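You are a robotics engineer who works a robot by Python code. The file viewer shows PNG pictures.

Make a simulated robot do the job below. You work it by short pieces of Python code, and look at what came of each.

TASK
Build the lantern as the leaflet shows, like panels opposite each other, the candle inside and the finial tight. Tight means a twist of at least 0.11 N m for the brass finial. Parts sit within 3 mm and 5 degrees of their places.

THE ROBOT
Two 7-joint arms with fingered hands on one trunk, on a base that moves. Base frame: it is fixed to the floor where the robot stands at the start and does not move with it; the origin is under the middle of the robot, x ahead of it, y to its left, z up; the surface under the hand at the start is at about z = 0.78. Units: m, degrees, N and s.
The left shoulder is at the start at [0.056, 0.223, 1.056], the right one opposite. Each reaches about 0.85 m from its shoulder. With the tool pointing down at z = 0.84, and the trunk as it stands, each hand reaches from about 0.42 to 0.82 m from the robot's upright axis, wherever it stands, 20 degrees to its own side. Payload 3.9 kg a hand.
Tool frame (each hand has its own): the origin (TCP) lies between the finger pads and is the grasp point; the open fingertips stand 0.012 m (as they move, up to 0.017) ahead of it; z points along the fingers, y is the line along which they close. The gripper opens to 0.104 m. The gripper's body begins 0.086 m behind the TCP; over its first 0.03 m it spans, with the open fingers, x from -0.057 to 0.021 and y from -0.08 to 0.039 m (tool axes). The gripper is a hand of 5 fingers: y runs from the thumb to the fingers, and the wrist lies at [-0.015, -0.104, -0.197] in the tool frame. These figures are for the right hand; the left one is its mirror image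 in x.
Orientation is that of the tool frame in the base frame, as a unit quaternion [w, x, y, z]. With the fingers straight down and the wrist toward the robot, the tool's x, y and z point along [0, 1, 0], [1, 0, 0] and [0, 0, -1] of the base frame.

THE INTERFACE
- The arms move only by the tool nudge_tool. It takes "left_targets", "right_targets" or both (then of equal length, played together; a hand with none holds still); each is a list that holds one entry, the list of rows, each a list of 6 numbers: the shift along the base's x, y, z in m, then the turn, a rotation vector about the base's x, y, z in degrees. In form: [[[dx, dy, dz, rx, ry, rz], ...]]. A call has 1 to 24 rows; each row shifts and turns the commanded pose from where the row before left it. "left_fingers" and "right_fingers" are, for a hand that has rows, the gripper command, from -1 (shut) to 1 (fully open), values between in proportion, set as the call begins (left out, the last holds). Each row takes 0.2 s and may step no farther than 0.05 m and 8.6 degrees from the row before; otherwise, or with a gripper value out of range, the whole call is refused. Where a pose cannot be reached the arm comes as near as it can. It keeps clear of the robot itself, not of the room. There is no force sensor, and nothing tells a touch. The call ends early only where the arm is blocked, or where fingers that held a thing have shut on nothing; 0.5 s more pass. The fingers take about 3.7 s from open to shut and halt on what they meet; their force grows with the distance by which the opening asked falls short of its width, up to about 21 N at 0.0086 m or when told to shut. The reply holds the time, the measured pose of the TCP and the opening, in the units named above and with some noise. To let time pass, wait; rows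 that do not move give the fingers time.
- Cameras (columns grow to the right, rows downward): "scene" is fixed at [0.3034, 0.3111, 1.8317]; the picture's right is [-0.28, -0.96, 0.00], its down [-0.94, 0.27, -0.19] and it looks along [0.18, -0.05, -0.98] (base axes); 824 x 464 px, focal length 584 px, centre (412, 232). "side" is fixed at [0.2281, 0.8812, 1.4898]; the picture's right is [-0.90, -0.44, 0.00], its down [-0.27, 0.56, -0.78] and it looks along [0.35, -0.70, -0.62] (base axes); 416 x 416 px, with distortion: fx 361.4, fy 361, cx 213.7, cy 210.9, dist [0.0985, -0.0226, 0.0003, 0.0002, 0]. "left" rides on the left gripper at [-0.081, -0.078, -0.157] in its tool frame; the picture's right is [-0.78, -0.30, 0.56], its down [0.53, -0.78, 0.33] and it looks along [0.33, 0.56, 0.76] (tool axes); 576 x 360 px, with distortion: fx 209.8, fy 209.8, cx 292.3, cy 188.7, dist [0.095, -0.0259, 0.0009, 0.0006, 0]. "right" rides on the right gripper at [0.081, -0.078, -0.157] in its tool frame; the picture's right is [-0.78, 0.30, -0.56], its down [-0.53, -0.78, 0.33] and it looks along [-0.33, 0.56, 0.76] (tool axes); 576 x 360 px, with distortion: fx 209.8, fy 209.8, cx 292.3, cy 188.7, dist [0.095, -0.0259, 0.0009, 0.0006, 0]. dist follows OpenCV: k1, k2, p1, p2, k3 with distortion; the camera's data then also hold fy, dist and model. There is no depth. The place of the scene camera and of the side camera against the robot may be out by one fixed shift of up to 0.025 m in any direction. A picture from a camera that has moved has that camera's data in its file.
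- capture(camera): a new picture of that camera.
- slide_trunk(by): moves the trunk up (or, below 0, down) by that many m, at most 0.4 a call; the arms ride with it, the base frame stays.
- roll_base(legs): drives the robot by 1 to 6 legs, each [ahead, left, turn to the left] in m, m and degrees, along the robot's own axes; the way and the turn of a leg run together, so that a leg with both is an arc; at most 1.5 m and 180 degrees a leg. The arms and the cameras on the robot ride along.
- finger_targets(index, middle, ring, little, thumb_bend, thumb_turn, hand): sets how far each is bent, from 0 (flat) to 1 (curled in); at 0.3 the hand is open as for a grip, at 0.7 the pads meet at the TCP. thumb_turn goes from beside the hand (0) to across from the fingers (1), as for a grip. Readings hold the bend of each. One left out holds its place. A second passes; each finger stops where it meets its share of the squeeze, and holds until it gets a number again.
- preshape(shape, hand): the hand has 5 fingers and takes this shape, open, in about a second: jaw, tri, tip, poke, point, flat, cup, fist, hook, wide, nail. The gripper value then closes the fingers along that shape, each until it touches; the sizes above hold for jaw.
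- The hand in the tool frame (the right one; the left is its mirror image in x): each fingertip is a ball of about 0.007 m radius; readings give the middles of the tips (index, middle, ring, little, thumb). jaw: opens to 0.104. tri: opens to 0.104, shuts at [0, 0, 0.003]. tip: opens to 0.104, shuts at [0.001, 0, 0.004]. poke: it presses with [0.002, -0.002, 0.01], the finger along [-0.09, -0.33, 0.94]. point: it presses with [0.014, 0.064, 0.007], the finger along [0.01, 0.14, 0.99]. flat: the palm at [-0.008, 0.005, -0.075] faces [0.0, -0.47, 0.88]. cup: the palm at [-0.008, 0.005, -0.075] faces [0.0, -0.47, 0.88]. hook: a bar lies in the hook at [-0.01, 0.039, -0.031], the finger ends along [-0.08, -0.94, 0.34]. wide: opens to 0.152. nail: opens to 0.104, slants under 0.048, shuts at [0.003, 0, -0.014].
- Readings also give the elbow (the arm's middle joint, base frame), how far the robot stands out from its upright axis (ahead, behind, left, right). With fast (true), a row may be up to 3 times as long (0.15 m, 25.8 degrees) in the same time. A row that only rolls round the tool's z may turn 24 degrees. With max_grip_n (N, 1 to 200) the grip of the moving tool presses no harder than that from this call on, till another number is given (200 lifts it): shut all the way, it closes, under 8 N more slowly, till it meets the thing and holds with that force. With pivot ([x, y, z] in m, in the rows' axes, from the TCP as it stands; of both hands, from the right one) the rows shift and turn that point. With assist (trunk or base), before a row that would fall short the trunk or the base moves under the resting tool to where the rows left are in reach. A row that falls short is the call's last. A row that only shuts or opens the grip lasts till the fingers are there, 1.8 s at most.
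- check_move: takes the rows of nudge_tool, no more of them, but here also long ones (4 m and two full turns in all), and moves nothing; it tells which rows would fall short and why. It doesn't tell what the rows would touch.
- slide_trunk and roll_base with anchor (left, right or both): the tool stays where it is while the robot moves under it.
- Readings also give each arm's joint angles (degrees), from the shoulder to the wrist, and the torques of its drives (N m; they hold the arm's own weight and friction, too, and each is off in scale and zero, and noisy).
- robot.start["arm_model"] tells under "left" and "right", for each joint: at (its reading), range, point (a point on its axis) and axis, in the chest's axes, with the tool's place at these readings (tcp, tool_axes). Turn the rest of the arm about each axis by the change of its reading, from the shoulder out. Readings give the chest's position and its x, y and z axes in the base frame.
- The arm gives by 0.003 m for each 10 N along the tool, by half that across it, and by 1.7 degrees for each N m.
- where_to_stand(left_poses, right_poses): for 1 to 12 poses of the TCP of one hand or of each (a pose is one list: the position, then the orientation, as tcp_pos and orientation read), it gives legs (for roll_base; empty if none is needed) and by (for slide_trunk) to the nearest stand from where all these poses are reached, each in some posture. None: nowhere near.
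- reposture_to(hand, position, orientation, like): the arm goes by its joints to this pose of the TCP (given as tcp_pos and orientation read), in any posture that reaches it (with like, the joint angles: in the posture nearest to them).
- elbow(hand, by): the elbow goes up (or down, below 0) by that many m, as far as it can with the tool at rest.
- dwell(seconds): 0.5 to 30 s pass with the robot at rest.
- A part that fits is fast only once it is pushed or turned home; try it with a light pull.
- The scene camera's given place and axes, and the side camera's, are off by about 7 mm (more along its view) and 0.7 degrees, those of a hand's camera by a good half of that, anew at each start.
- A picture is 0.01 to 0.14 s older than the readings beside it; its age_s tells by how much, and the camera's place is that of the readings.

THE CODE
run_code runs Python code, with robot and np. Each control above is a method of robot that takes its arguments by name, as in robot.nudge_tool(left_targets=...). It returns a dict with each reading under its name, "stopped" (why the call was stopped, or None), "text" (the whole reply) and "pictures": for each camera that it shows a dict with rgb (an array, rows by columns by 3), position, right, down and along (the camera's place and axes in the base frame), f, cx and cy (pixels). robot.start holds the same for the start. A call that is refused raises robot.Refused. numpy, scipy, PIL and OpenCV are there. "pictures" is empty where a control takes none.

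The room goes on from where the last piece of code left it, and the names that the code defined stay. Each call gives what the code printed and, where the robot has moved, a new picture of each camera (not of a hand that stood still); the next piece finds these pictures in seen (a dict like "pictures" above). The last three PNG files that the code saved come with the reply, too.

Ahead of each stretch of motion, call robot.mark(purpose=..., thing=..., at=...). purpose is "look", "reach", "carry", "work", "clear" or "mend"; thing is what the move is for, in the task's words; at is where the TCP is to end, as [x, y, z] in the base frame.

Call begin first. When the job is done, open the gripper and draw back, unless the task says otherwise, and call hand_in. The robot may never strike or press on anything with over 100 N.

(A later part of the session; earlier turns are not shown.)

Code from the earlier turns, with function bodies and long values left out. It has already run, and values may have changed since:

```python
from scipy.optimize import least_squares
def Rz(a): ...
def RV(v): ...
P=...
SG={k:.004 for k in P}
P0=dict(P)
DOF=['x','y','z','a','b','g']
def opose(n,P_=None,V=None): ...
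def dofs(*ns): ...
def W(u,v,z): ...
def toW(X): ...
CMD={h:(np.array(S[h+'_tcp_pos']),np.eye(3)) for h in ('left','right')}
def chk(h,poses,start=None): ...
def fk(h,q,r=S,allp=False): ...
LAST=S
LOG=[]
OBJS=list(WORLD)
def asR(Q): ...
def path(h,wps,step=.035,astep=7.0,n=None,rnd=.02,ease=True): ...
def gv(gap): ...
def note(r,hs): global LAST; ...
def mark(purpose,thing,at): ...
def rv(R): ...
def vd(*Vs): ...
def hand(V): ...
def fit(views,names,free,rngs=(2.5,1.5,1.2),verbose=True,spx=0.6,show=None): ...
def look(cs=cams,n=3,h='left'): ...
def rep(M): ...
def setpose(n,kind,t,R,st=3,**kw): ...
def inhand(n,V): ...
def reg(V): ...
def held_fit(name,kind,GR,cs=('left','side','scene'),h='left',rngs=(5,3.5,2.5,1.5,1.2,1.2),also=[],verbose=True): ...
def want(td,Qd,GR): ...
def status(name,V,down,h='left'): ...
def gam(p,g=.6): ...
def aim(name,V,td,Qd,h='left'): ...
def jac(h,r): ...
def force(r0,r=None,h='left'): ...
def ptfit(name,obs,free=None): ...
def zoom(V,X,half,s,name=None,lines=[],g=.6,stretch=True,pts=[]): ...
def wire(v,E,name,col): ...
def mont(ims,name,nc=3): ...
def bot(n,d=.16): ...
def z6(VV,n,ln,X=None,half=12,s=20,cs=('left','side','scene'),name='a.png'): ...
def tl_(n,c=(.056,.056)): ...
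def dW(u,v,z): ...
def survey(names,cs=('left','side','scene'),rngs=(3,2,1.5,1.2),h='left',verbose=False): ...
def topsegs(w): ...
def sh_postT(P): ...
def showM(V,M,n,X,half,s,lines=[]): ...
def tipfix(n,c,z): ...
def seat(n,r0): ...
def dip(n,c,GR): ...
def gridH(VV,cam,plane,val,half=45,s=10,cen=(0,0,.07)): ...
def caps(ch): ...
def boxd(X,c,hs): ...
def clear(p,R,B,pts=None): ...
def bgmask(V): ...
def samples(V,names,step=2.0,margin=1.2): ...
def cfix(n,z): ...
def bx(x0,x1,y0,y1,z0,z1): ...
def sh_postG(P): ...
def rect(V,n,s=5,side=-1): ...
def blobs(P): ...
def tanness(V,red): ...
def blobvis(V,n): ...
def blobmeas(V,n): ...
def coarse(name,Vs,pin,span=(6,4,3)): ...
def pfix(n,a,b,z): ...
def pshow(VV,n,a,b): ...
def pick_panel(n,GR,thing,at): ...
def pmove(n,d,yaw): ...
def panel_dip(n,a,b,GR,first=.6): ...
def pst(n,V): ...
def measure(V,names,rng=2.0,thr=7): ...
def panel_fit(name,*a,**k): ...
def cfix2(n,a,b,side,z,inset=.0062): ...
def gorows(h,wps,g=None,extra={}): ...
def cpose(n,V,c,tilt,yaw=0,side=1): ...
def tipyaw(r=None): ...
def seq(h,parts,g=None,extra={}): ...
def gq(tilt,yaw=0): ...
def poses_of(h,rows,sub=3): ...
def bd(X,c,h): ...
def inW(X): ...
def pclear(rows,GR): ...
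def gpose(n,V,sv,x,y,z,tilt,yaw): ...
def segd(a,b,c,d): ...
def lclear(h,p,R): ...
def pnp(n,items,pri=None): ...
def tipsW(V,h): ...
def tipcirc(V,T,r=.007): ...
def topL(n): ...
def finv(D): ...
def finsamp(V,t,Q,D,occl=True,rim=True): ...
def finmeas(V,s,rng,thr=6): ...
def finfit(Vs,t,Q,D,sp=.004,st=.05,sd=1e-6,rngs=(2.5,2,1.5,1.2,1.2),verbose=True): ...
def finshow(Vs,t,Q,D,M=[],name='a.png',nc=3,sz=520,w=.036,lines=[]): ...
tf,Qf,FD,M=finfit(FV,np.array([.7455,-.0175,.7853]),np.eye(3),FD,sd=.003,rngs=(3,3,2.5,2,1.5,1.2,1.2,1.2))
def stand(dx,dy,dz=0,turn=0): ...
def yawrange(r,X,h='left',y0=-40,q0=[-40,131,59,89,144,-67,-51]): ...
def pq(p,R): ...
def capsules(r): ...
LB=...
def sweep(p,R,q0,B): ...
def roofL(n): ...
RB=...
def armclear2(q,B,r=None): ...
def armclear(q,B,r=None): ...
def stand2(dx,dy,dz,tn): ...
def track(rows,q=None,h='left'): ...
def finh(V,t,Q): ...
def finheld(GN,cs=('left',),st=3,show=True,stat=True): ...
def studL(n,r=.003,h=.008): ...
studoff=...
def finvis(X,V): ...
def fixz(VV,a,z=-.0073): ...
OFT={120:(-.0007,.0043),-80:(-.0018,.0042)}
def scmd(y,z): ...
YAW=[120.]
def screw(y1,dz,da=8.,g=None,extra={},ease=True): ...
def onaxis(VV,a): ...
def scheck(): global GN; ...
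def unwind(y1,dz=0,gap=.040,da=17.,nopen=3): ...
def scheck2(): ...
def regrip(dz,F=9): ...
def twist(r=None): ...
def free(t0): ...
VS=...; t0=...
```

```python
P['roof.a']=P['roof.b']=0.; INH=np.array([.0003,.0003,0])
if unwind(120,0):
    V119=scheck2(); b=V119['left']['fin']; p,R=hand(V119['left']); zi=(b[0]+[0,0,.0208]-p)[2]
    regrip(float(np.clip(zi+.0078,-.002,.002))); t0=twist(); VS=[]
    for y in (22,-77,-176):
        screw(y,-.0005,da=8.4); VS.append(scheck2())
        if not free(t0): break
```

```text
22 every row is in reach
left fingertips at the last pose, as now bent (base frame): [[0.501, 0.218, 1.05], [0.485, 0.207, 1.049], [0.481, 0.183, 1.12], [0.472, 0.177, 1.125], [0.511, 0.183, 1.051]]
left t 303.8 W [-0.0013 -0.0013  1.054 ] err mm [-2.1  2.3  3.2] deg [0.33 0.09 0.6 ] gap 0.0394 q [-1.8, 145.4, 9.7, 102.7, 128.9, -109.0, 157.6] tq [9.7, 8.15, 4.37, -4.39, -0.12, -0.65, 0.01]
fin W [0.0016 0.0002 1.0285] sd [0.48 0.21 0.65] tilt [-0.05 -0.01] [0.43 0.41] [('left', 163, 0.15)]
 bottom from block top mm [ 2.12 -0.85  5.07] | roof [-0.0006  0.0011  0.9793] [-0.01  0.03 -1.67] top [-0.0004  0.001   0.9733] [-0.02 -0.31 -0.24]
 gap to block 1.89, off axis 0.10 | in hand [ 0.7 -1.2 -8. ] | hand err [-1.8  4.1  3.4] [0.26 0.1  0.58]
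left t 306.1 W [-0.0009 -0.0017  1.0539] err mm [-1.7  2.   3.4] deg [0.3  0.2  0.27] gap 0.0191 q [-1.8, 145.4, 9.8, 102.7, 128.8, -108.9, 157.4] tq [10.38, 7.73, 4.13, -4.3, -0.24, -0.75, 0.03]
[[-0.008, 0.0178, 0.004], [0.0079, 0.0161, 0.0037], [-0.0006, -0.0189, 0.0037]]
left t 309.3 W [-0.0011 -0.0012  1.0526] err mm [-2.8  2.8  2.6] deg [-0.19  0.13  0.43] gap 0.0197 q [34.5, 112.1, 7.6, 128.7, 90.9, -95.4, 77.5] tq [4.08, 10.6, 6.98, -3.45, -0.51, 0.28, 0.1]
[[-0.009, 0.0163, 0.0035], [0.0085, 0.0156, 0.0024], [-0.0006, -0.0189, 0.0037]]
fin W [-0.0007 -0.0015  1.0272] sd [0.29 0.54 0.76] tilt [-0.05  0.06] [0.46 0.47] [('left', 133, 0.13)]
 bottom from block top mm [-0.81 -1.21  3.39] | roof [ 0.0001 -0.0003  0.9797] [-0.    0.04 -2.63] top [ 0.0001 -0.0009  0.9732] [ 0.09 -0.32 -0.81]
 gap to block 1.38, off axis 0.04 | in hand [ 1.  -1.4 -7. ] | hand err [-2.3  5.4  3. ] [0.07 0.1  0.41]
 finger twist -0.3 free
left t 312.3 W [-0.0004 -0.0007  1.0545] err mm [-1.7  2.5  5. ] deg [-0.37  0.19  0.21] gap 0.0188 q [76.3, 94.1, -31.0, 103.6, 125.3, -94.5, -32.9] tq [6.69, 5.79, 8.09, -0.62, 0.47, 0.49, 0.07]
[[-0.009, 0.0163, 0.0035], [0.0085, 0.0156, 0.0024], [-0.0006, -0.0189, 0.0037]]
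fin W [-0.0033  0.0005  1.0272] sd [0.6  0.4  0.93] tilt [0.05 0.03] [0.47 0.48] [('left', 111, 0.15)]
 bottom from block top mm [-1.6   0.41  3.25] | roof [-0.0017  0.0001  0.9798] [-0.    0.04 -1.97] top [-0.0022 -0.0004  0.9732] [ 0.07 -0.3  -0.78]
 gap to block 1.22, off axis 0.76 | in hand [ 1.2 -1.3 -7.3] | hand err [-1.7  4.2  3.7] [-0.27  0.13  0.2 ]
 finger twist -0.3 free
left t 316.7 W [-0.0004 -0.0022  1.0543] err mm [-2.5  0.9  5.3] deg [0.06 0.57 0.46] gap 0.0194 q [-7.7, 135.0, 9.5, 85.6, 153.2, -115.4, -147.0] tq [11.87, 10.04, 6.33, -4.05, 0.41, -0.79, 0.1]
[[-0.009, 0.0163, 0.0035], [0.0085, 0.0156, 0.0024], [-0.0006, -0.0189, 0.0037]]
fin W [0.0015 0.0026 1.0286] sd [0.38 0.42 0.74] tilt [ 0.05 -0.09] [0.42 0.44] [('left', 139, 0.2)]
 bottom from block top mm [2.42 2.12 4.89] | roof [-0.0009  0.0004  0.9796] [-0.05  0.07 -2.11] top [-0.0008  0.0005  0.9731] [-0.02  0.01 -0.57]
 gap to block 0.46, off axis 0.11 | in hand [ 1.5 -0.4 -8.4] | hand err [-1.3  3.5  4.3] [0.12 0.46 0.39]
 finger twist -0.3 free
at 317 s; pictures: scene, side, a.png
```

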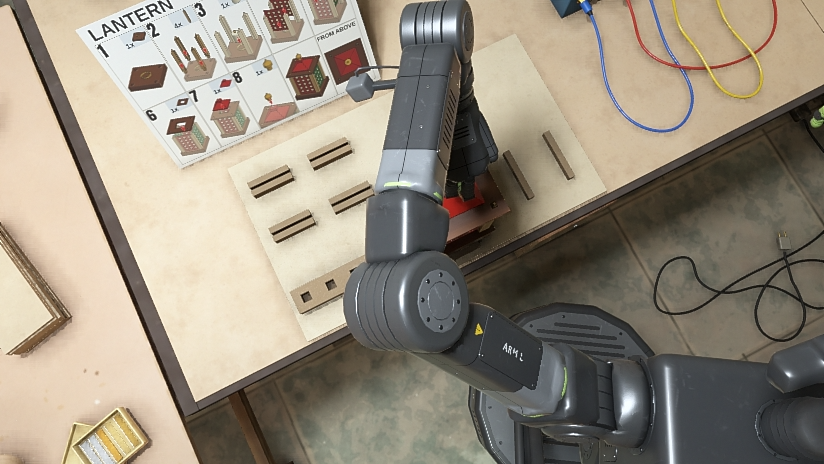

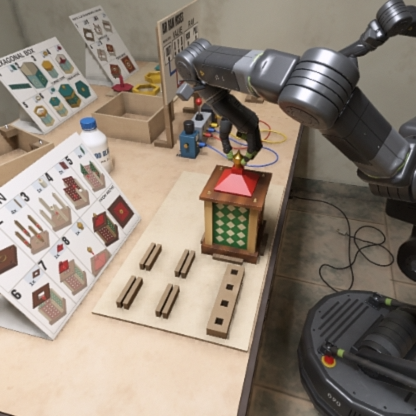

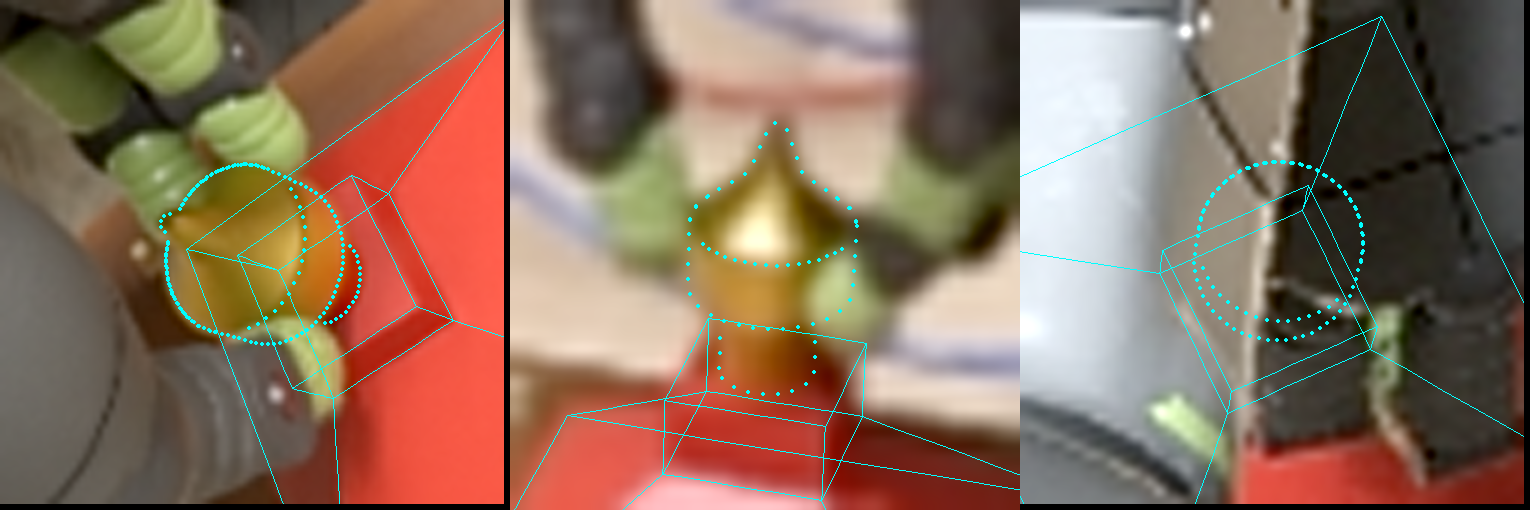

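```python
P['roof.a']=P['roof.b']=0.; INH=np.array([.0005,0,0])
def tq(n=12):
    T=np.array([robot.capture(camera='side')['left_joint torques'] for i in range(n)]); print(' torques',np.round(T.mean(0),2),'sd',np.round(T.std(0)[4:],3)); return T.mean(0)
if unwind(122,0):
    V120=scheck2(); b=V120['left']['fin']; p,R=hand(V120['left']); zi=(b[0]+[0,0,.0208]-p)[2]
    regrip(float(np.clip(zi+.0078,-.002,.002)),13); t0=twist(); VS=[]; tq()
    for y in (22,-77):
        screw(y,-.0005,da=8.4); VS.append(scheck2()); tq()
        if not free(t0): break
```

```text
22 every row is in reach
left fingertips at the last pose, as now bent (base frame): [[0.5, 0.219, 1.05], [0.485, 0.208, 1.051], [0.482, 0.182, 1.12], [0.473, 0.174, 1.125], [0.511, 0.184, 1.051]]
left t 323.1 W [-0.0024 -0.0016  1.0549] err mm [-3.1  2.1  5.9] deg [0.3  0.2  0.41] gap 0.0389 q [-2.4, 144.9, 10.2, 102.0, 129.5, -109.9, 159.4] tq [11.07, 7.68, 4.55, -3.89, -0.21, -0.58, -0.02]
fin W [0.0012 0.0004 1.028 ] sd [0.48 0.21 0.65] tilt [ 0.03 -0.01] [0.43 0.41] [('left', 164, 0.16)]
 bottom from block top mm [ 2.09 -0.73  4.22] | roof [-0.0009  0.0011  0.9796] [-0.02  0.04 -1.73] top [-0.0007  0.0011  0.9734] [-0.1  -0.3  -0.31]
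 gap to block 1.08, off axis 0.10 | in hand [ 0.2 -1.4 -8.7] | hand err [-2.3  4.8  5.3] [0.31 0.16 0.53]
left t 325.5 W [-0.002  -0.0003  1.0531] err mm [-2.9  3.5  5. ] deg [0.3  0.2  0.41] gap 0.0195 q [-2.5, 144.9, 10.1, 102.1, 129.4, -109.7, 159.4] tq [10.52, 7.28, 4.38, -3.96, -0.24, -0.63, 0.02]
[[-0.0088, 0.0166, 0.0043], [0.0083, 0.0149, 0.0026], [0.0004, -0.0176, 0.0027]]
Traceback (most recent call last):
  File "code158", line 6, in <module>
    regrip(float(np.clip(zi+.0078,-.002,.002)),13); t0=twist(); VS=[]; tq()
                                                                       ~~^^
  File "code158", line 3, in tq
    T=np.array([robot.capture(camera='side')['left_joint torques'] for i in range(n)]); print(' torques',np.round(T.mean(0),2),'sd',np.round(T.std(0)[4:],3)); return T.mean(0)
                ~~~~~~~~~~~~~~~~~~~~~~~~~~~~^^^^^^^^^^^^^^^^^^^^^^
KeyError: 'left_joint torques'
at 325 s; pictures: scene, left, side, a.png
```

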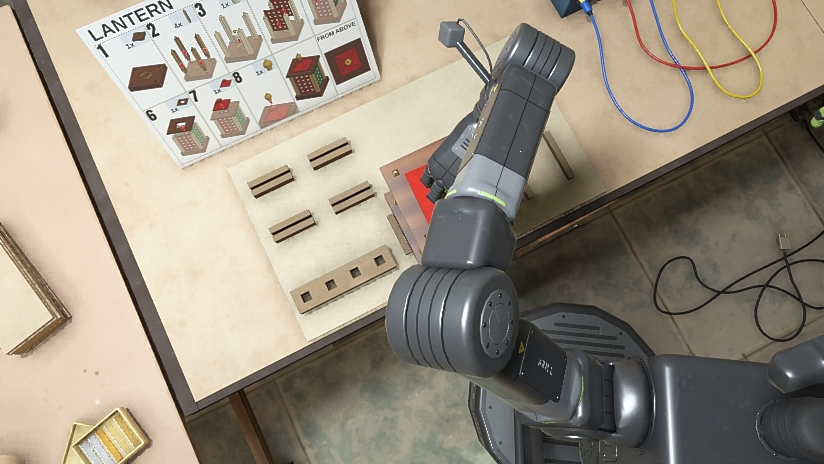

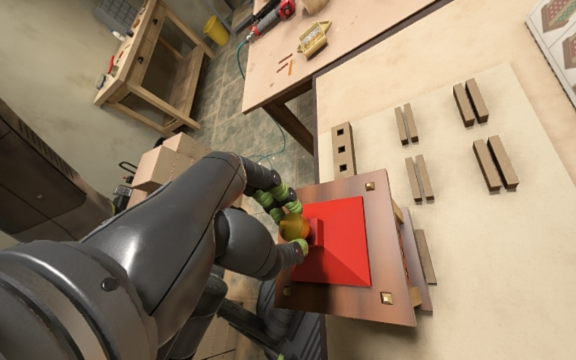

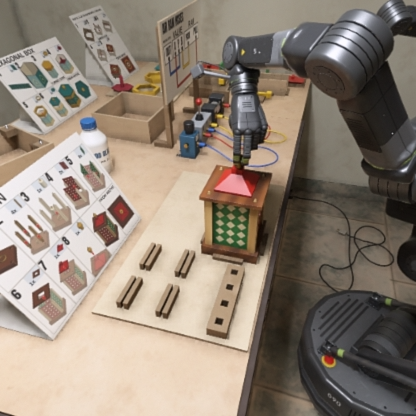

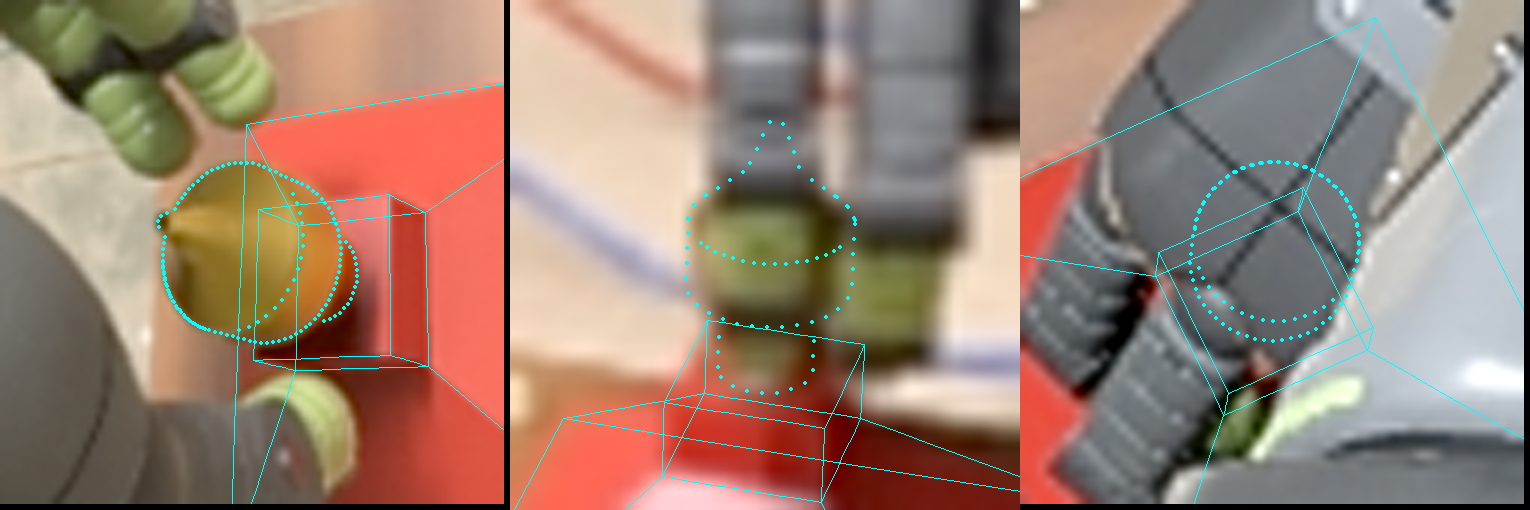

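```python
OFT={120:(-.002,.0045),0:(-.0023,.005),-80:(-.0018,.0042),-176:(-.0015,.0036)}
def gorows(h,wps,g=None,extra={}):
    p,R=CMD[h]; rows=[]
    for q,Q,k in wps:
        Q=R if Q is None else asR(Q); d=np.round((np.array(q,float)-p)/k,4); w=np.round(rv(Q@R.T)/k,2)
        rows+=[[float(x) for x in np.r_[d,w]]]*k; p,R=p+d*k,RV(w*k)@R
    a={h+'_targets':[rows]}
    if g is not None: a[h+'_fingers']=g
    r=robot.nudge_tool(**a,**extra); CMD[h]=(p,R); return note(r,[h])
t0=twist(); VS=[]
for y in (22,-77,-127):
    screw(y,-.0003,da=8.4); VS.append(scheck2())
    if not free(t0): break
```

```text
left t 328.5 W [-0.0005 -0.0017  1.0537] err mm [-2.1  2.5  5.9] deg [0.   0.   0.43] gap 0.0189 q [34.4, 110.9, 8.2, 128.9, 90.2, -96.5, 77.6] tq [4.8, 9.98, 6.3, -3.18, -0.57, 0.13, -0.03]
[[-0.0088, 0.0166, 0.0043], [0.0083, 0.0149, 0.0026], [0.0005, -0.0184, 0.0032]]
fin W [-0.0011 -0.0017  1.0267] sd [0.3  0.56 0.78] tilt [-0.07  0.01] [0.47 0.48] [('left', 122, 0.15)]
 bottom from block top mm [-0.83 -1.61  3.03] | roof [-0.0003 -0.0001  0.9795] [ 0.01  0.02 -2.04] top [-0.0003 -0.0011  0.9727] [-0.05 -0.6  -0.52]
 gap to block 0.52, off axis 0.13 | in hand [ 0.5 -0.8 -7.6] | hand err [-1.8  5.1  4.8] [-0.08 -0.1   0.54]
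 finger twist -0.1 free
left t 331.4 W [-0.0021  0.0006  1.0518] err mm [-3.9  3.1  4.3] deg [-0.47  0.06  0.21] gap 0.0188 q [76.6, 94.4, -31.5, 103.6, 125.5, -94.2, -33.2] tq [5.43, 5.52, 7.57, -0.93, 0.47, 0.2, -0.02]
[[-0.0088, 0.0166, 0.0043], [0.0083, 0.0149, 0.0026], [0.0005, -0.0184, 0.0032]]
fin W [-0.0026  0.0016  1.0264] sd [0.61 0.41 0.95] tilt [-0.01 -0.01] [0.47 0.47] [('left', 108, 0.22)]
 bottom from block top mm [-1.38  0.55  2.71] | roof [-0.0012  0.0011  0.9796] [ 0.01  0.02 -1.86] top [-0.0019  0.0006  0.973 ] [-0.04 -0.36 -0.78]
 gap to block 0.75, off axis 0.51 | in hand [ 0.2 -1.  -6.8] | hand err [-1.6  4.2  4.5] [-0.41  0.2   0.23]
 finger twist -0.1 free
left t 333.5 W [-0.0017  0.0003  1.0518] err mm [-3.6  2.7  4.6] deg [-0.33  0.11  0.53] gap 0.0183 q [137.6, 79.4, -99.0, 88.5, 138.5, -115.1, -74.8] tq [8.85, -8.15, 7.49, -0.24, 0.6, 0.0, -0.05]
[[-0.0088, 0.0166, 0.0043], [0.0095, 0.0135, 0.0031], [-0.0007, -0.018, 0.003]]
fin W [-0.0021  0.002   1.0268] sd [2. 2. 2.] tilt [0. 0.] [0.5 0.5] []
 bottom from block top mm [-0.02  0.01  3.  ] | roof [-0.0021  0.002   0.9796] [ 0.01  0.03 -2.8 ] top [-0.0013  0.0017  0.9726] [ 0.12  0.01 -1.47]
 gap to block 2.99, off axis 0.02 | in hand [ 0.4 -2.9 -4.4] | hand err [-1.2  3.3  4.7] [-0.4   0.12  0.68]
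 finger twist 2.9 NOT FREE
at 333 s; pictures: scene, left, side, a.png
```

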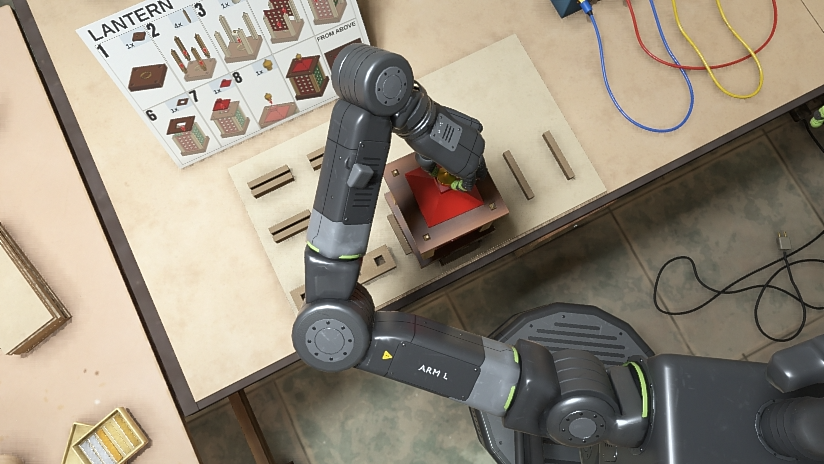

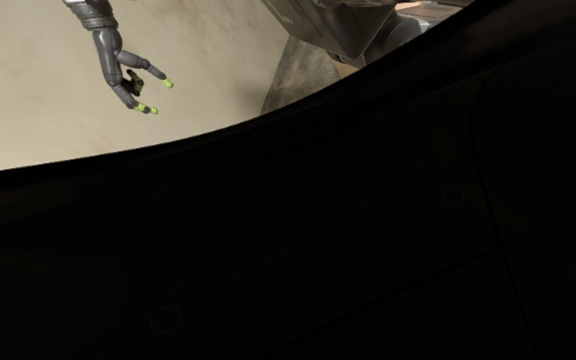

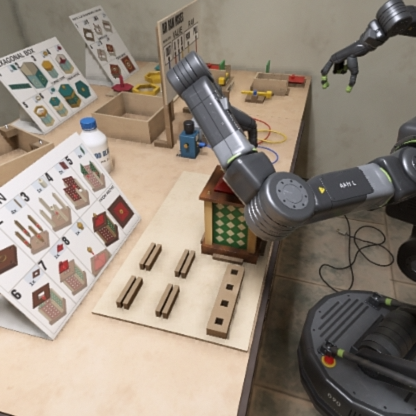

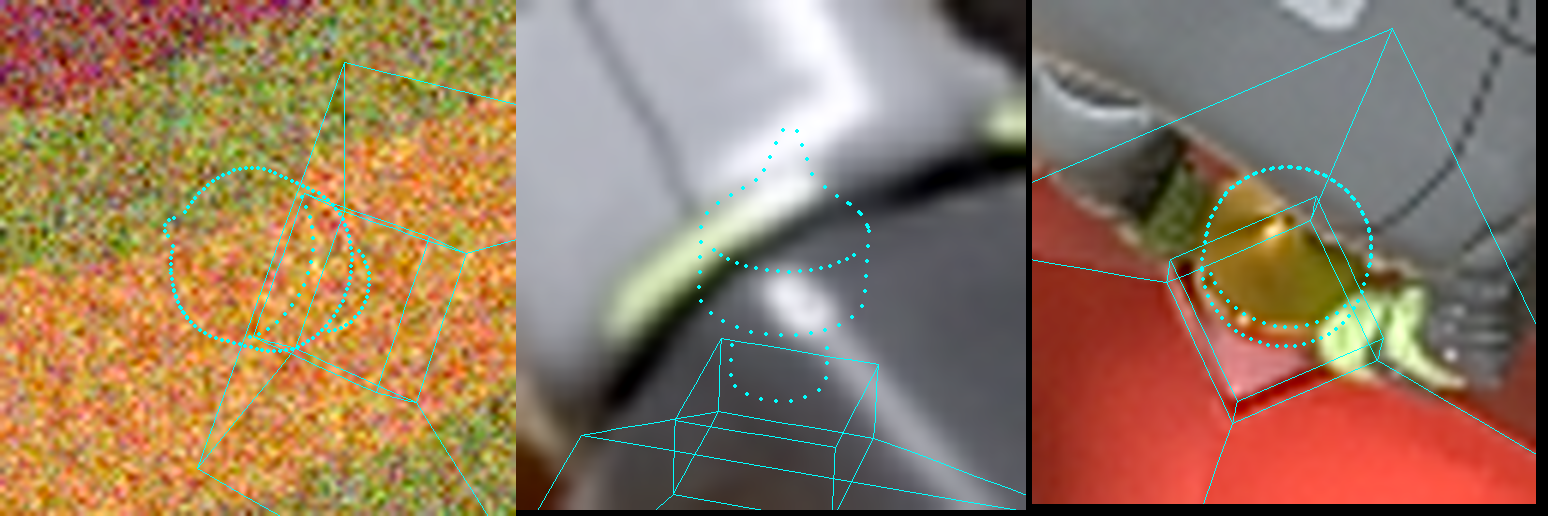

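```python
P['roof.a']=P['roof.b']=0.; INH=np.array([.0005,.0005,0])
if unwind(0,0.0003):
    V121=scheck2()
```

```text
12 every row is in reach
left fingertips at the last pose, as now bent (base frame): [[0.518, 0.19, 1.048], [0.516, 0.208, 1.049], [0.497, 0.224, 1.118], [0.496, 0.236, 1.123], [0.484, 0.198, 1.049]]
left t 337.3 W [-0.0003 -0.0002  1.0519] err mm [-2.2  4.4  4.4] deg [-0.32 -0.32  0.32] gap 0.0396 q [136.2, 91.7, -79.9, 127.4, 86.3, -106.7, 51.9] tq [5.32, -8.28, 6.11, -1.84, -0.39, 0.32, 0.01]
fin W [-0.0018 -0.0003  1.0261] sd [0.38 0.4  0.67] tilt [0.02 0.09] [0.44 0.43] [('left', 154, 0.13)]
 bottom from block top mm [-0.68 -1.2   2.4 ] | roof [-0.0011  0.0008  0.9796] [-0.01 -0.01 -1.45] top [-0.0001  0.0007  0.9729] [ 0.    0.33 -0.39]
 gap to block 0.67, off axis 0.60 | in hand [-0.4 -0.1 -6.3] | hand err [-1.4  5.4  3.9] [-0.36 -0.19  0.38]
at 337 s; pictures: scene, left, side, a.png
```

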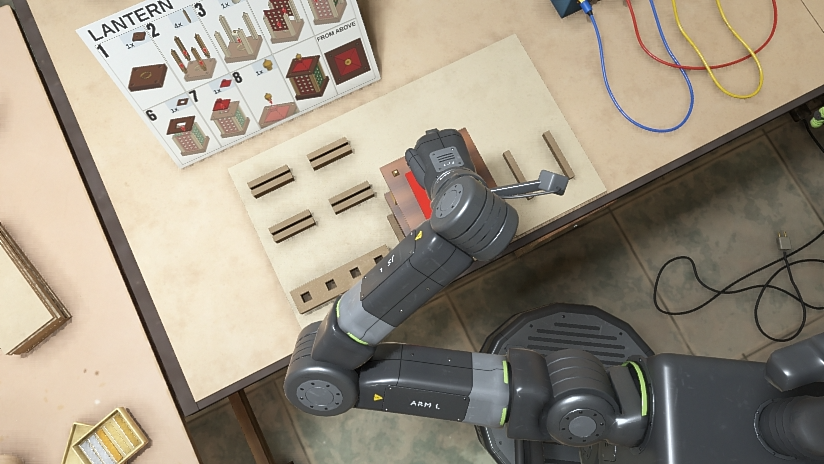

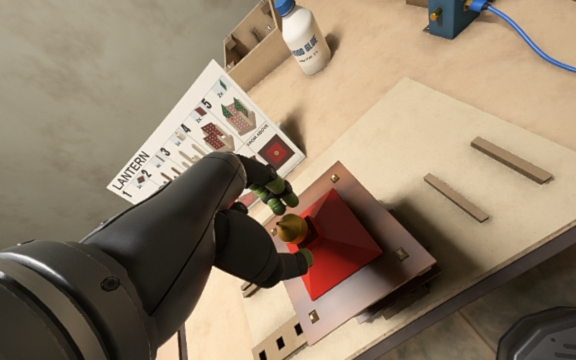

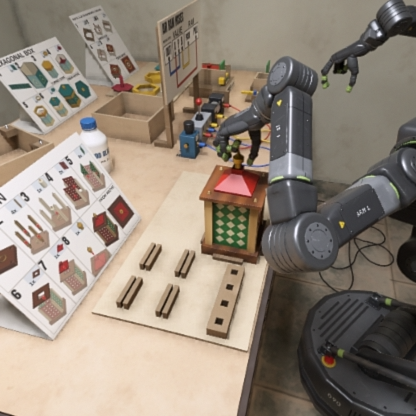

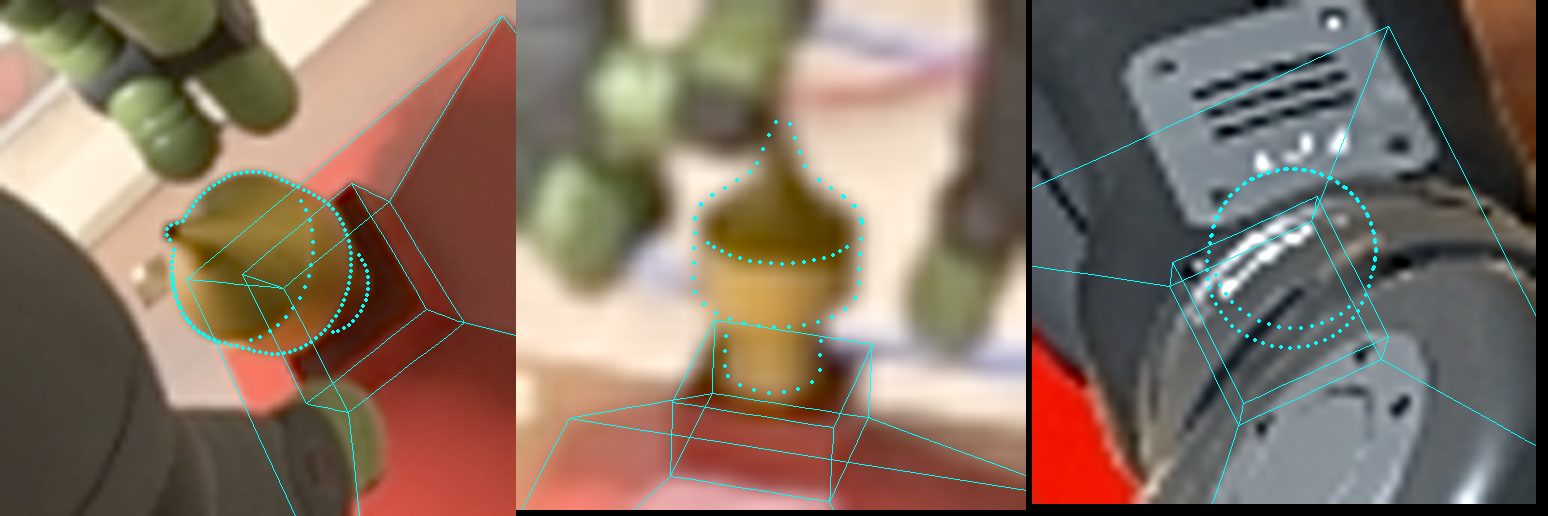

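```python
OFT[0]=(-.0016,.0053); AXT=np.array([-.0008,.0006])
z=CMD['left'][0][2]; r=chk('left',[scmd(y,z) for y in np.arange(-10,-110,-10)])
regrip(.0005,14); t0=twist(); rt0=LAST; VS=[]
screw(-18,-.0008,da=6); VS.append(scheck2()); free(t0); force(rt0)
```

```text
every row is in reach
left fingertips at the last pose, as now bent (base frame): [[0.489, 0.176, 1.048], [0.505, 0.173, 1.048], [0.527, 0.204, 1.107], [0.54, 0.204, 1.114], [0.506, 0.229, 1.049]]
left t 339.4 W [-0.0014 -0.0008  1.0521] err mm [-2.4  3.9  4.1] deg [-0.41 -0.08  0.16] gap 0.0188 q [136.3, 91.5, -79.8, 127.4, 86.5, -106.8, 52.0] tq [5.77, -8.2, 6.24, -2.05, -0.4, 0.38, -0.03]
[[-0.0088, 0.0142, 0.0038], [0.0081, 0.017, 0.0028], [0.0002, -0.018, 0.0028]]
left t 340.6 W [-0.0025 -0.0009  1.0529] err mm [-3.3  3.2  5.7] deg [0.   0.   0.59] gap 0.0183 q [135.3, 94.8, -78.9, 123.9, 93.4, -99.6, 32.6] tq [4.37, -7.36, 6.39, -1.89, -0.11, 0.5, -0.16]
[[-0.0093, 0.0163, 0.0039], [0.0102, 0.0166, 0.0025], [-0.0024, -0.0173, 0.0032]]
fin W [-0.0025 -0.0004  1.0267] sd [0.65 0.37 0.87] tilt [-0.03 -0.06] [0.44 0.48] [('left', 112, 0.16)]
 bottom from block top mm [-1.47 -0.71  2.87] | roof [-0.0011  0.0003  0.9797] [-0.04 -0.01 -2.54] top [-0.0006  0.0002  0.9736] [-0.17  0.22 -1.41]
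 gap to block 0.61, off axis 0.19 | in hand [ 1.1  0.4 -7.3] | hand err [-2.3  5.   5.2] [-0.07 -0.08  0.71]
 finger twist 5.8 NOT FREE
 force [-0.   0.6 -2.2] torque [-0.36 -0.08 -0.31]
at 341 s; pictures: scene, left, side, a.png
```

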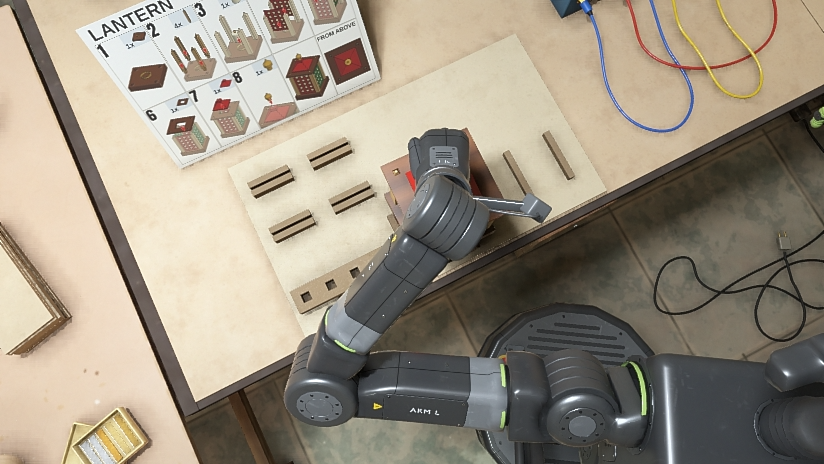

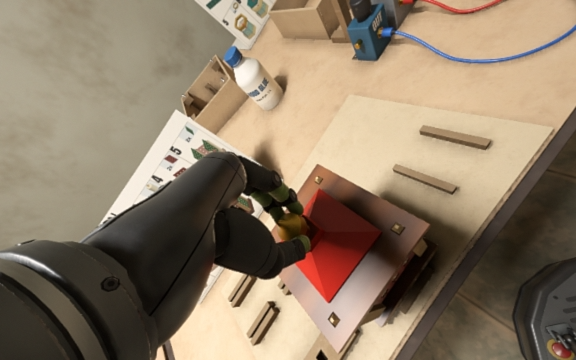

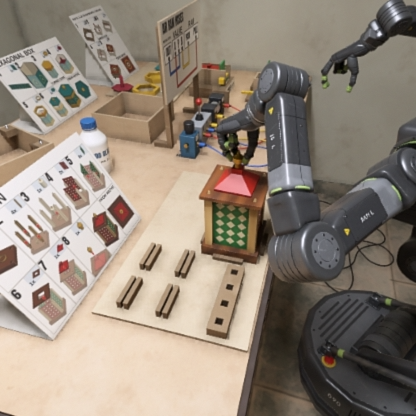

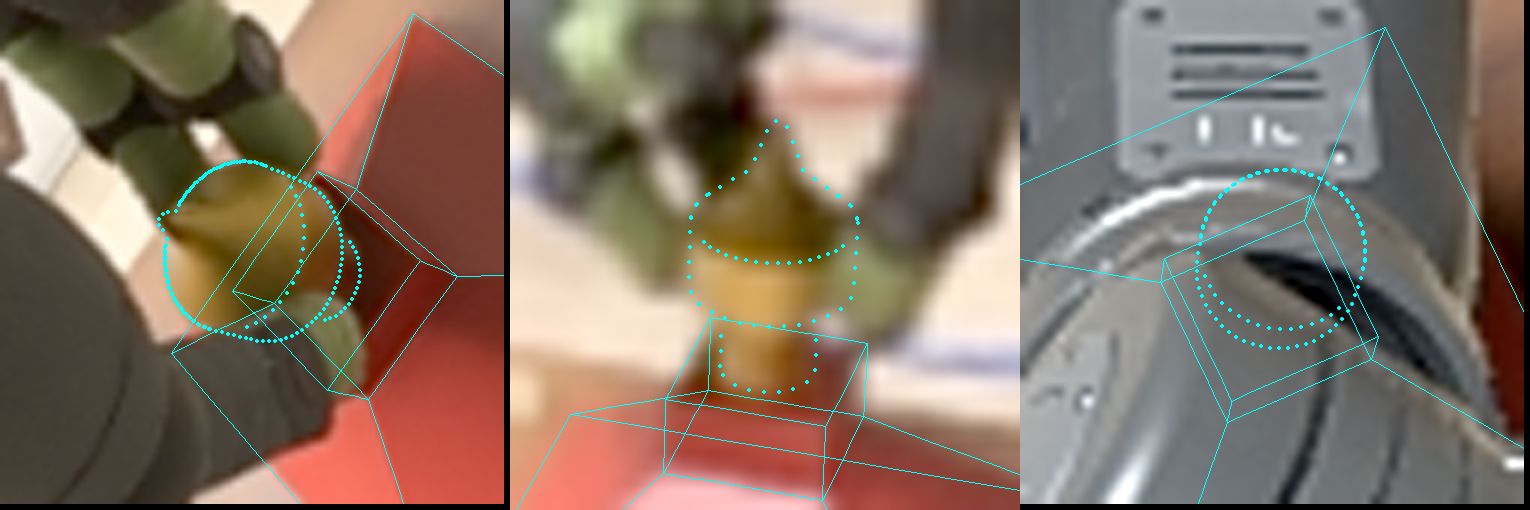

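```python
screw(-34,0,da=6); VS.append(scheck2()); free(t0); force(rt0)
b0=np.array([P['base.'+d] for d in DOF]); print(b0)
```

```text
left t 341.8 W [-0.0033 -0.001   1.0512] err mm [-4.1  2.6  4. ] deg [-0.15 -0.21  0.56] gap 0.0181 q [134.2, 96.5, -78.9, 119.4, 101.3, -95.0, 14.7] tq [4.8, -7.31, 6.45, -1.06, 0.08, 0.37, -0.16]
[[-0.0105, 0.0155, 0.0048], [0.0093, 0.0172, 0.003], [-0.0024, -0.0173, 0.0032]]
fin W [-0.0021  0.0008  1.0264] sd [0.78 0.28 0.95] tilt [-0.01 -0.17] [0.46 0.46] [('left', 105, 0.19)]
 bottom from block top mm [-1.52 -0.01  2.78] | roof [-0.0006  0.0008  0.9794] [-0.04 -0.02 -3.22] top [-0.0009  0.0011  0.9736] [-0.35  0.41 -1.68]
 gap to block 0.62, off axis 0.07 | in hand [ 1.1  1.9 -7.2] | hand err [-2.9  4.6  5. ] [-0.24 -0.17  0.53]
 finger twist 4.0 NOT FREE
 force [-2.6  0.2 -2.4] torque [-0.33 -0.37 -0.16]
[ 0.5031  0.2011  0.8133  0.0065 -0.0108 10.7525]
at 342 s; pictures: scene, left, side, a.png
```

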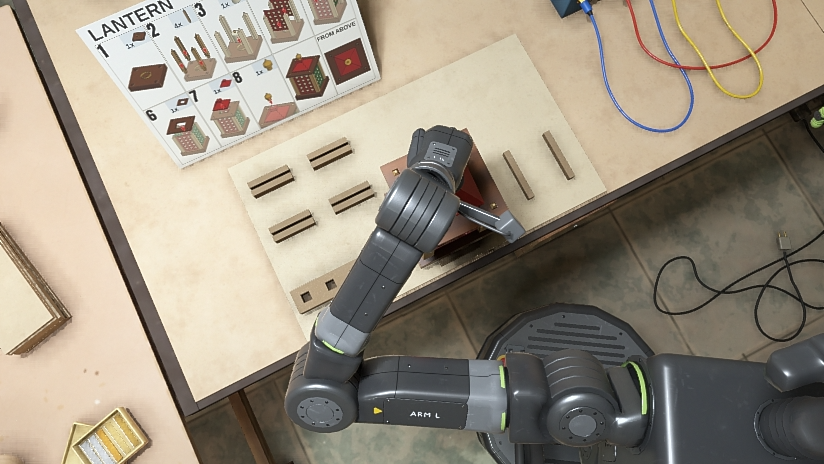

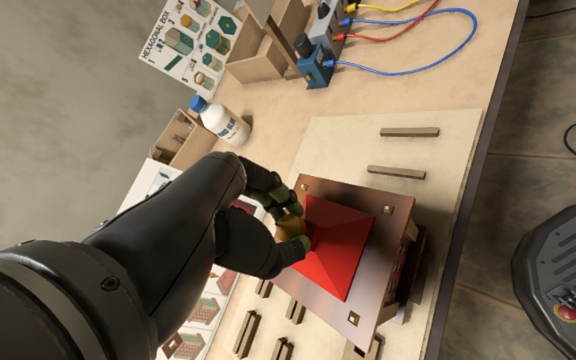

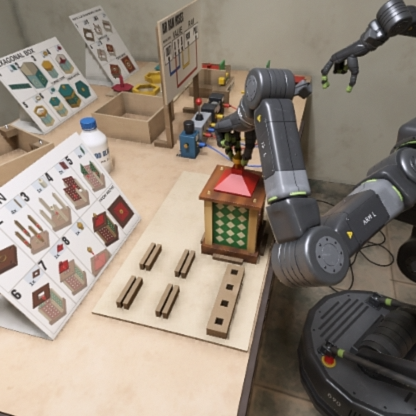

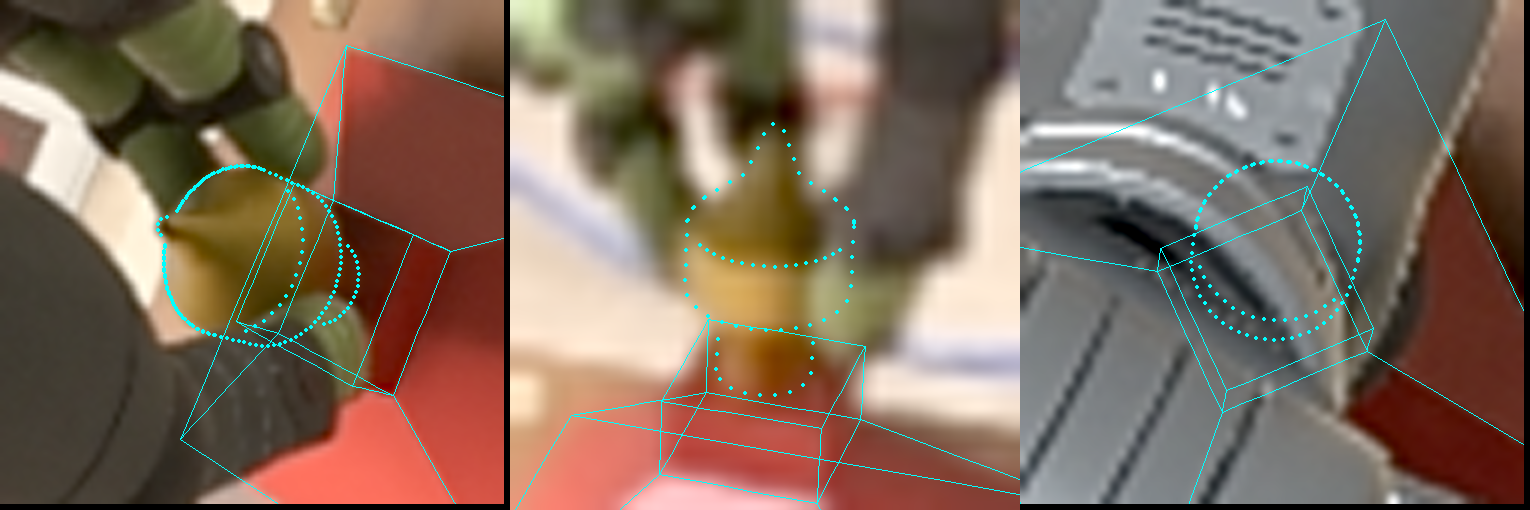

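```python
def tq(n=5):
    T=[LAST['left_joint torques']]
    for i in range(n): r=robot.dwell(seconds=.5); note(r,[]); T.append(r['left_joint torques'])
    T=np.array(T); print(' torques',np.round(T.mean(0),2),'j7',T[:,6],np.array(LAST['left_fingertips'])[[0,1,4]].tolist()); return T.mean(0)
Tm=tq(3)
base7=[(r['time_s'],r['left_joint torques'][6]) for r in LOG if 240<r['time_s']<340 and 'left_joint torques' in r]; v=np.array([b for a,b in base7]); print(len(v),np.median(v),v.mean(),v.std())
J=jac('left',LAST); print(np.round(J[:,6],3), 'twist',(Tm[6]-np.median(v))/J[5,6])
```

```text
torques [ 4.84 -7.54  6.2  -1.26 -0.04  0.39 -0.22] j7 [-0.16 -0.24 -0.2  -0.26] [[-0.0103, 0.0145, 0.0047], [0.0093, 0.0172, 0.003], [-0.0016, -0.0174, 0.0034]]
32 0.015 0.015625 0.06254685743504625
[-0.009 -0.036  0.009 -0.505  0.332  0.796] twist -0.28880954310671386
at 343 s; pictures: scene, side
```

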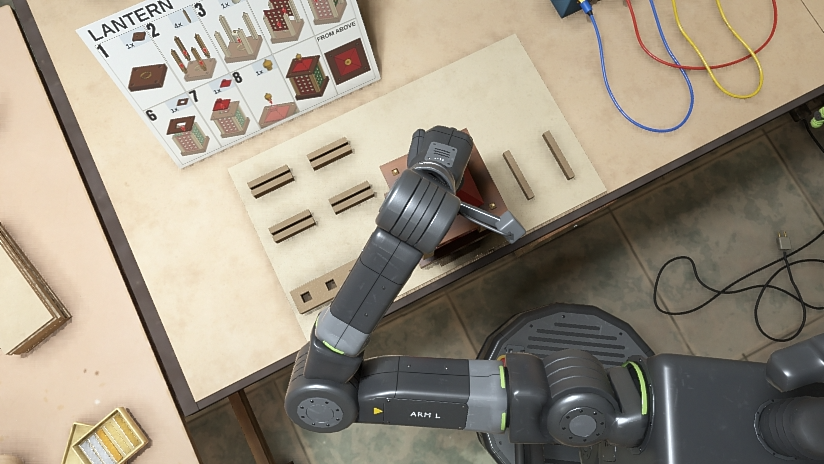

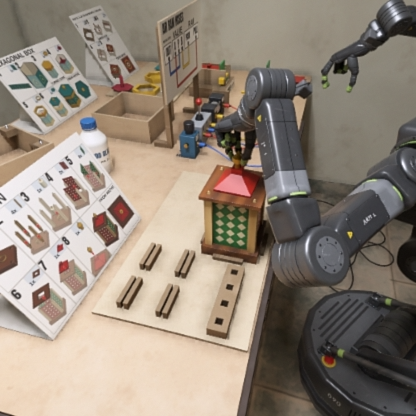

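```python
def wrist(r):
    J=jac('left',r); p,R,pts=fk('left',r['left_joint angles'],r,True); return J[3:,4:],R,p+R@[0,0,-.004]-pts[5]
RR=[r for r in LOG if 'left_joint torques' in r and r['time_s']<339.5 and abs(r['left_joint angles'][5])<112]
def feat(r):
    A,R,d=wrist(r); return [np.r_[[A[:,j]@np.cross(R[:,k],[0,0,1.]) for k in range(3)],1.] for j in range(3)]
X=np.array([feat(r) for r in RR]); Y=np.array([r['left_joint torques'][4:] for r in RR]); co=[]
for j in range(3):
    s=least_squares(lambda c:np.r_[X[:,j]@c-Y[:,j],c*.01],np.zeros(4),loss='soft_l1',f_scale=.06); co.append(s.x); print(j+5,np.round(s.x,3),'mad',np.round(np.median(np.abs(s.fun[:-4])),3))
def Tz(r):
    A,R,d=wrist(r); f=feat(r); dt=np.array([r['left_joint torques'][4+j]-f[j]@co[j] for j in range(3)]); M=np.linalg.solve(A.T,dt); return M@d/d[2],dt
for r in LOG:
    if r['time_s']>305 and 'left_joint torques' in r: T,dt=Tz(r); print(r['time_s'],r['left_finger_gap'],round(T,3),np.round(dt,2))
```

```text
5 [ 0.635 -0.027 -0.746  0.037] mad 0.04
6 [ 0.612 -0.024 -0.493 -0.018] mad 0.042
7 [0.156 0.1   0.148 0.079] mad 0.041
306.1 0.0191 0.01 [-0.02 -0.17  0.01]
309.3 0.0197 0.062 [0.07 0.15 0.08]
312.3 0.0188 0.043 [0.07 0.01 0.05]
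316.7 0.0194 0.068 [ 0.08 -0.24  0.08]
323.1 0.0389 -0.048 [-0.01  0.01 -0.04]
325.5 0.0195 -0.007 [-0.04 -0.04  0.  ]
328.5 0.0189 -0.054 [ 0.01 -0.   -0.05]
331.4 0.0188 -0.066 [ 0.06 -0.28 -0.04]
333.5 0.0183 -0.094 [ 0.01 -0.12 -0.07]
337.3 0.0396 0.0 [ 0.04 -0.06 -0.01]
339.4 0.0188 -0.055 [ 0.03  0.   -0.05]
340.6 0.0183 -0.216 [ 0.18 -0.01 -0.18]
341.8 0.0181 -0.201 [ 0.18 -0.21 -0.18]
342.3 0.0182 -0.282 [ 0.09 -0.14 -0.26]
342.8 0.0176 -0.216 [ 0.06 -0.28 -0.22]
343.3 0.0175 -0.282 [-0.05 -0.13 -0.28]
at 343 s; pictures: none, as the robot has not moved
```

```python
p=CMD['left'][0]; pk=W(-.10,.20,1.12)
mark('clear','finial',pk)
seq('left',[([(p,None)],dict(n=4,ease=False)),([(p+[0,0,.055],None)],dict(step=.02))],g=gv(.06))
P['roof.a']=P['roof.b']=0.; SG['roof.a']=SG['roof.b']=1; SG['roof.z']=.002
V122=survey(['top','roof'],rngs=(4,3,2,1.5,1.2)); V122=scheck2()
r=chk('left',[(pk,-45)])
rows,end=path('left',[(pk,-45)],step=.035)
for p_,R,q,e in track(rows): print(toW(p_),np.round(q),round(e,1),*armclear(q,LB+RB))
```

```text
rows 8
left t 346.8 W [-0.0029 -0.      1.1089] err mm [-3.8  3.6  6.7] deg [-0.2  -0.11  0.31] gap 0.0602 q [136.5, 88.8, -72.9, 111.6, 103.5, -103.2, 16.0] tq [6.47, -8.75, 5.96, -1.08, -0.14, 0.58, 0.05]
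top top [-0.0005  0.0006  0.9733] bot [-0.001  -0.0003  0.8233] yaw -0.71 {('left', 346.8): (187, 0.12), ('side', 346.8): (55, 0.1), ('scene', 346.8): (34, 0.07)}
roof top [-0.0003  0.0002  0.9792] bot [-0.     -0.      0.8292] yaw -2.15 {('left', 346.8): (189, 0.12), ('side', 346.8): (59, 0.11)}
hand [-0.0024  0.0012  1.1086] err [-2.7  5.4  6.3] [-0.24 -0.08  0.32]
fin W [-0.0016  0.0001  1.0259] sd [0.62 0.26 1.1 ] tilt [-0.04  0.04] [0.48 0.46] [('left', 139, 0.2)]
 bottom from block top mm [-1.24 -0.17  2.66] | roof [-0.0002  0.0002  0.9791] [-0.06 -0.16 -2.15] top [-0.0005  0.0005  0.9732] [-0.32  0.11 -0.68]
 gap to block 0.37, off axis 0.12 | in hand [  1.9   0.8 -64.2] | hand err [-2.7  5.4  6.4] [-0.22 -0.13  0.32]
every row is in reach
left fingertips at the last pose, as now bent (base frame): [[0.385, 0.349, 1.121], [0.397, 0.362, 1.121], [0.376, 0.404, 1.18], [0.384, 0.413, 1.187], [0.338, 0.408, 1.122]]
[-0.0079  0.0124  1.1037] [ 137.   91.  -73.  112.  105. -104.   13.] 0.0 [140. 138. 162.] [-0.1655  0.2631  1.0657]
[-0.0228  0.0427  1.1063] [ 138.   95.  -71.  111.  107. -108.    9.] 0.0 [146. 146. 171.] [-0.1791  0.2718  1.0539]
[-0.0376  0.0729  1.109 ] [ 140.   98.  -69.  110.  109. -112.    5.] 0.0 [151. 153. 180.] [-0.1905  0.278   1.0433]
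[-0.0525  0.1032  1.1116] [ 125.  102.  -53.  108.  113. -113.   -1.] 0.0 [168. 176. 203.] [-0.2162  0.2904  1.0432]
[-0.0673  0.1334  1.1142] [ 114.  107.  -43.  105.  117. -113.   -8.] 0.0 [186. 204. 230.] [-0.2478  0.3022  1.0479]
[-0.0822  0.1637  1.1168] [ 107.  113.  -38.  101.  121. -113.  -15.] 0.0 [201. 232. 259.] [-0.2804  0.3106  1.0555]
[-0.0941  0.1879  1.1189] [ 102.  118.  -36.   98.  123. -113.  -22.] 0.0 [212. 255. 281.] [-0.3066  0.3147  1.0641]
[-0.1   0.2   1.12] [ 100.  120.  -35.   96.  125. -113.  -25.] 0.0 [217. 267. 292.] [-0.3196  0.3158  1.0694]
at 347 s; pictures: scene, left, side, a.png
```

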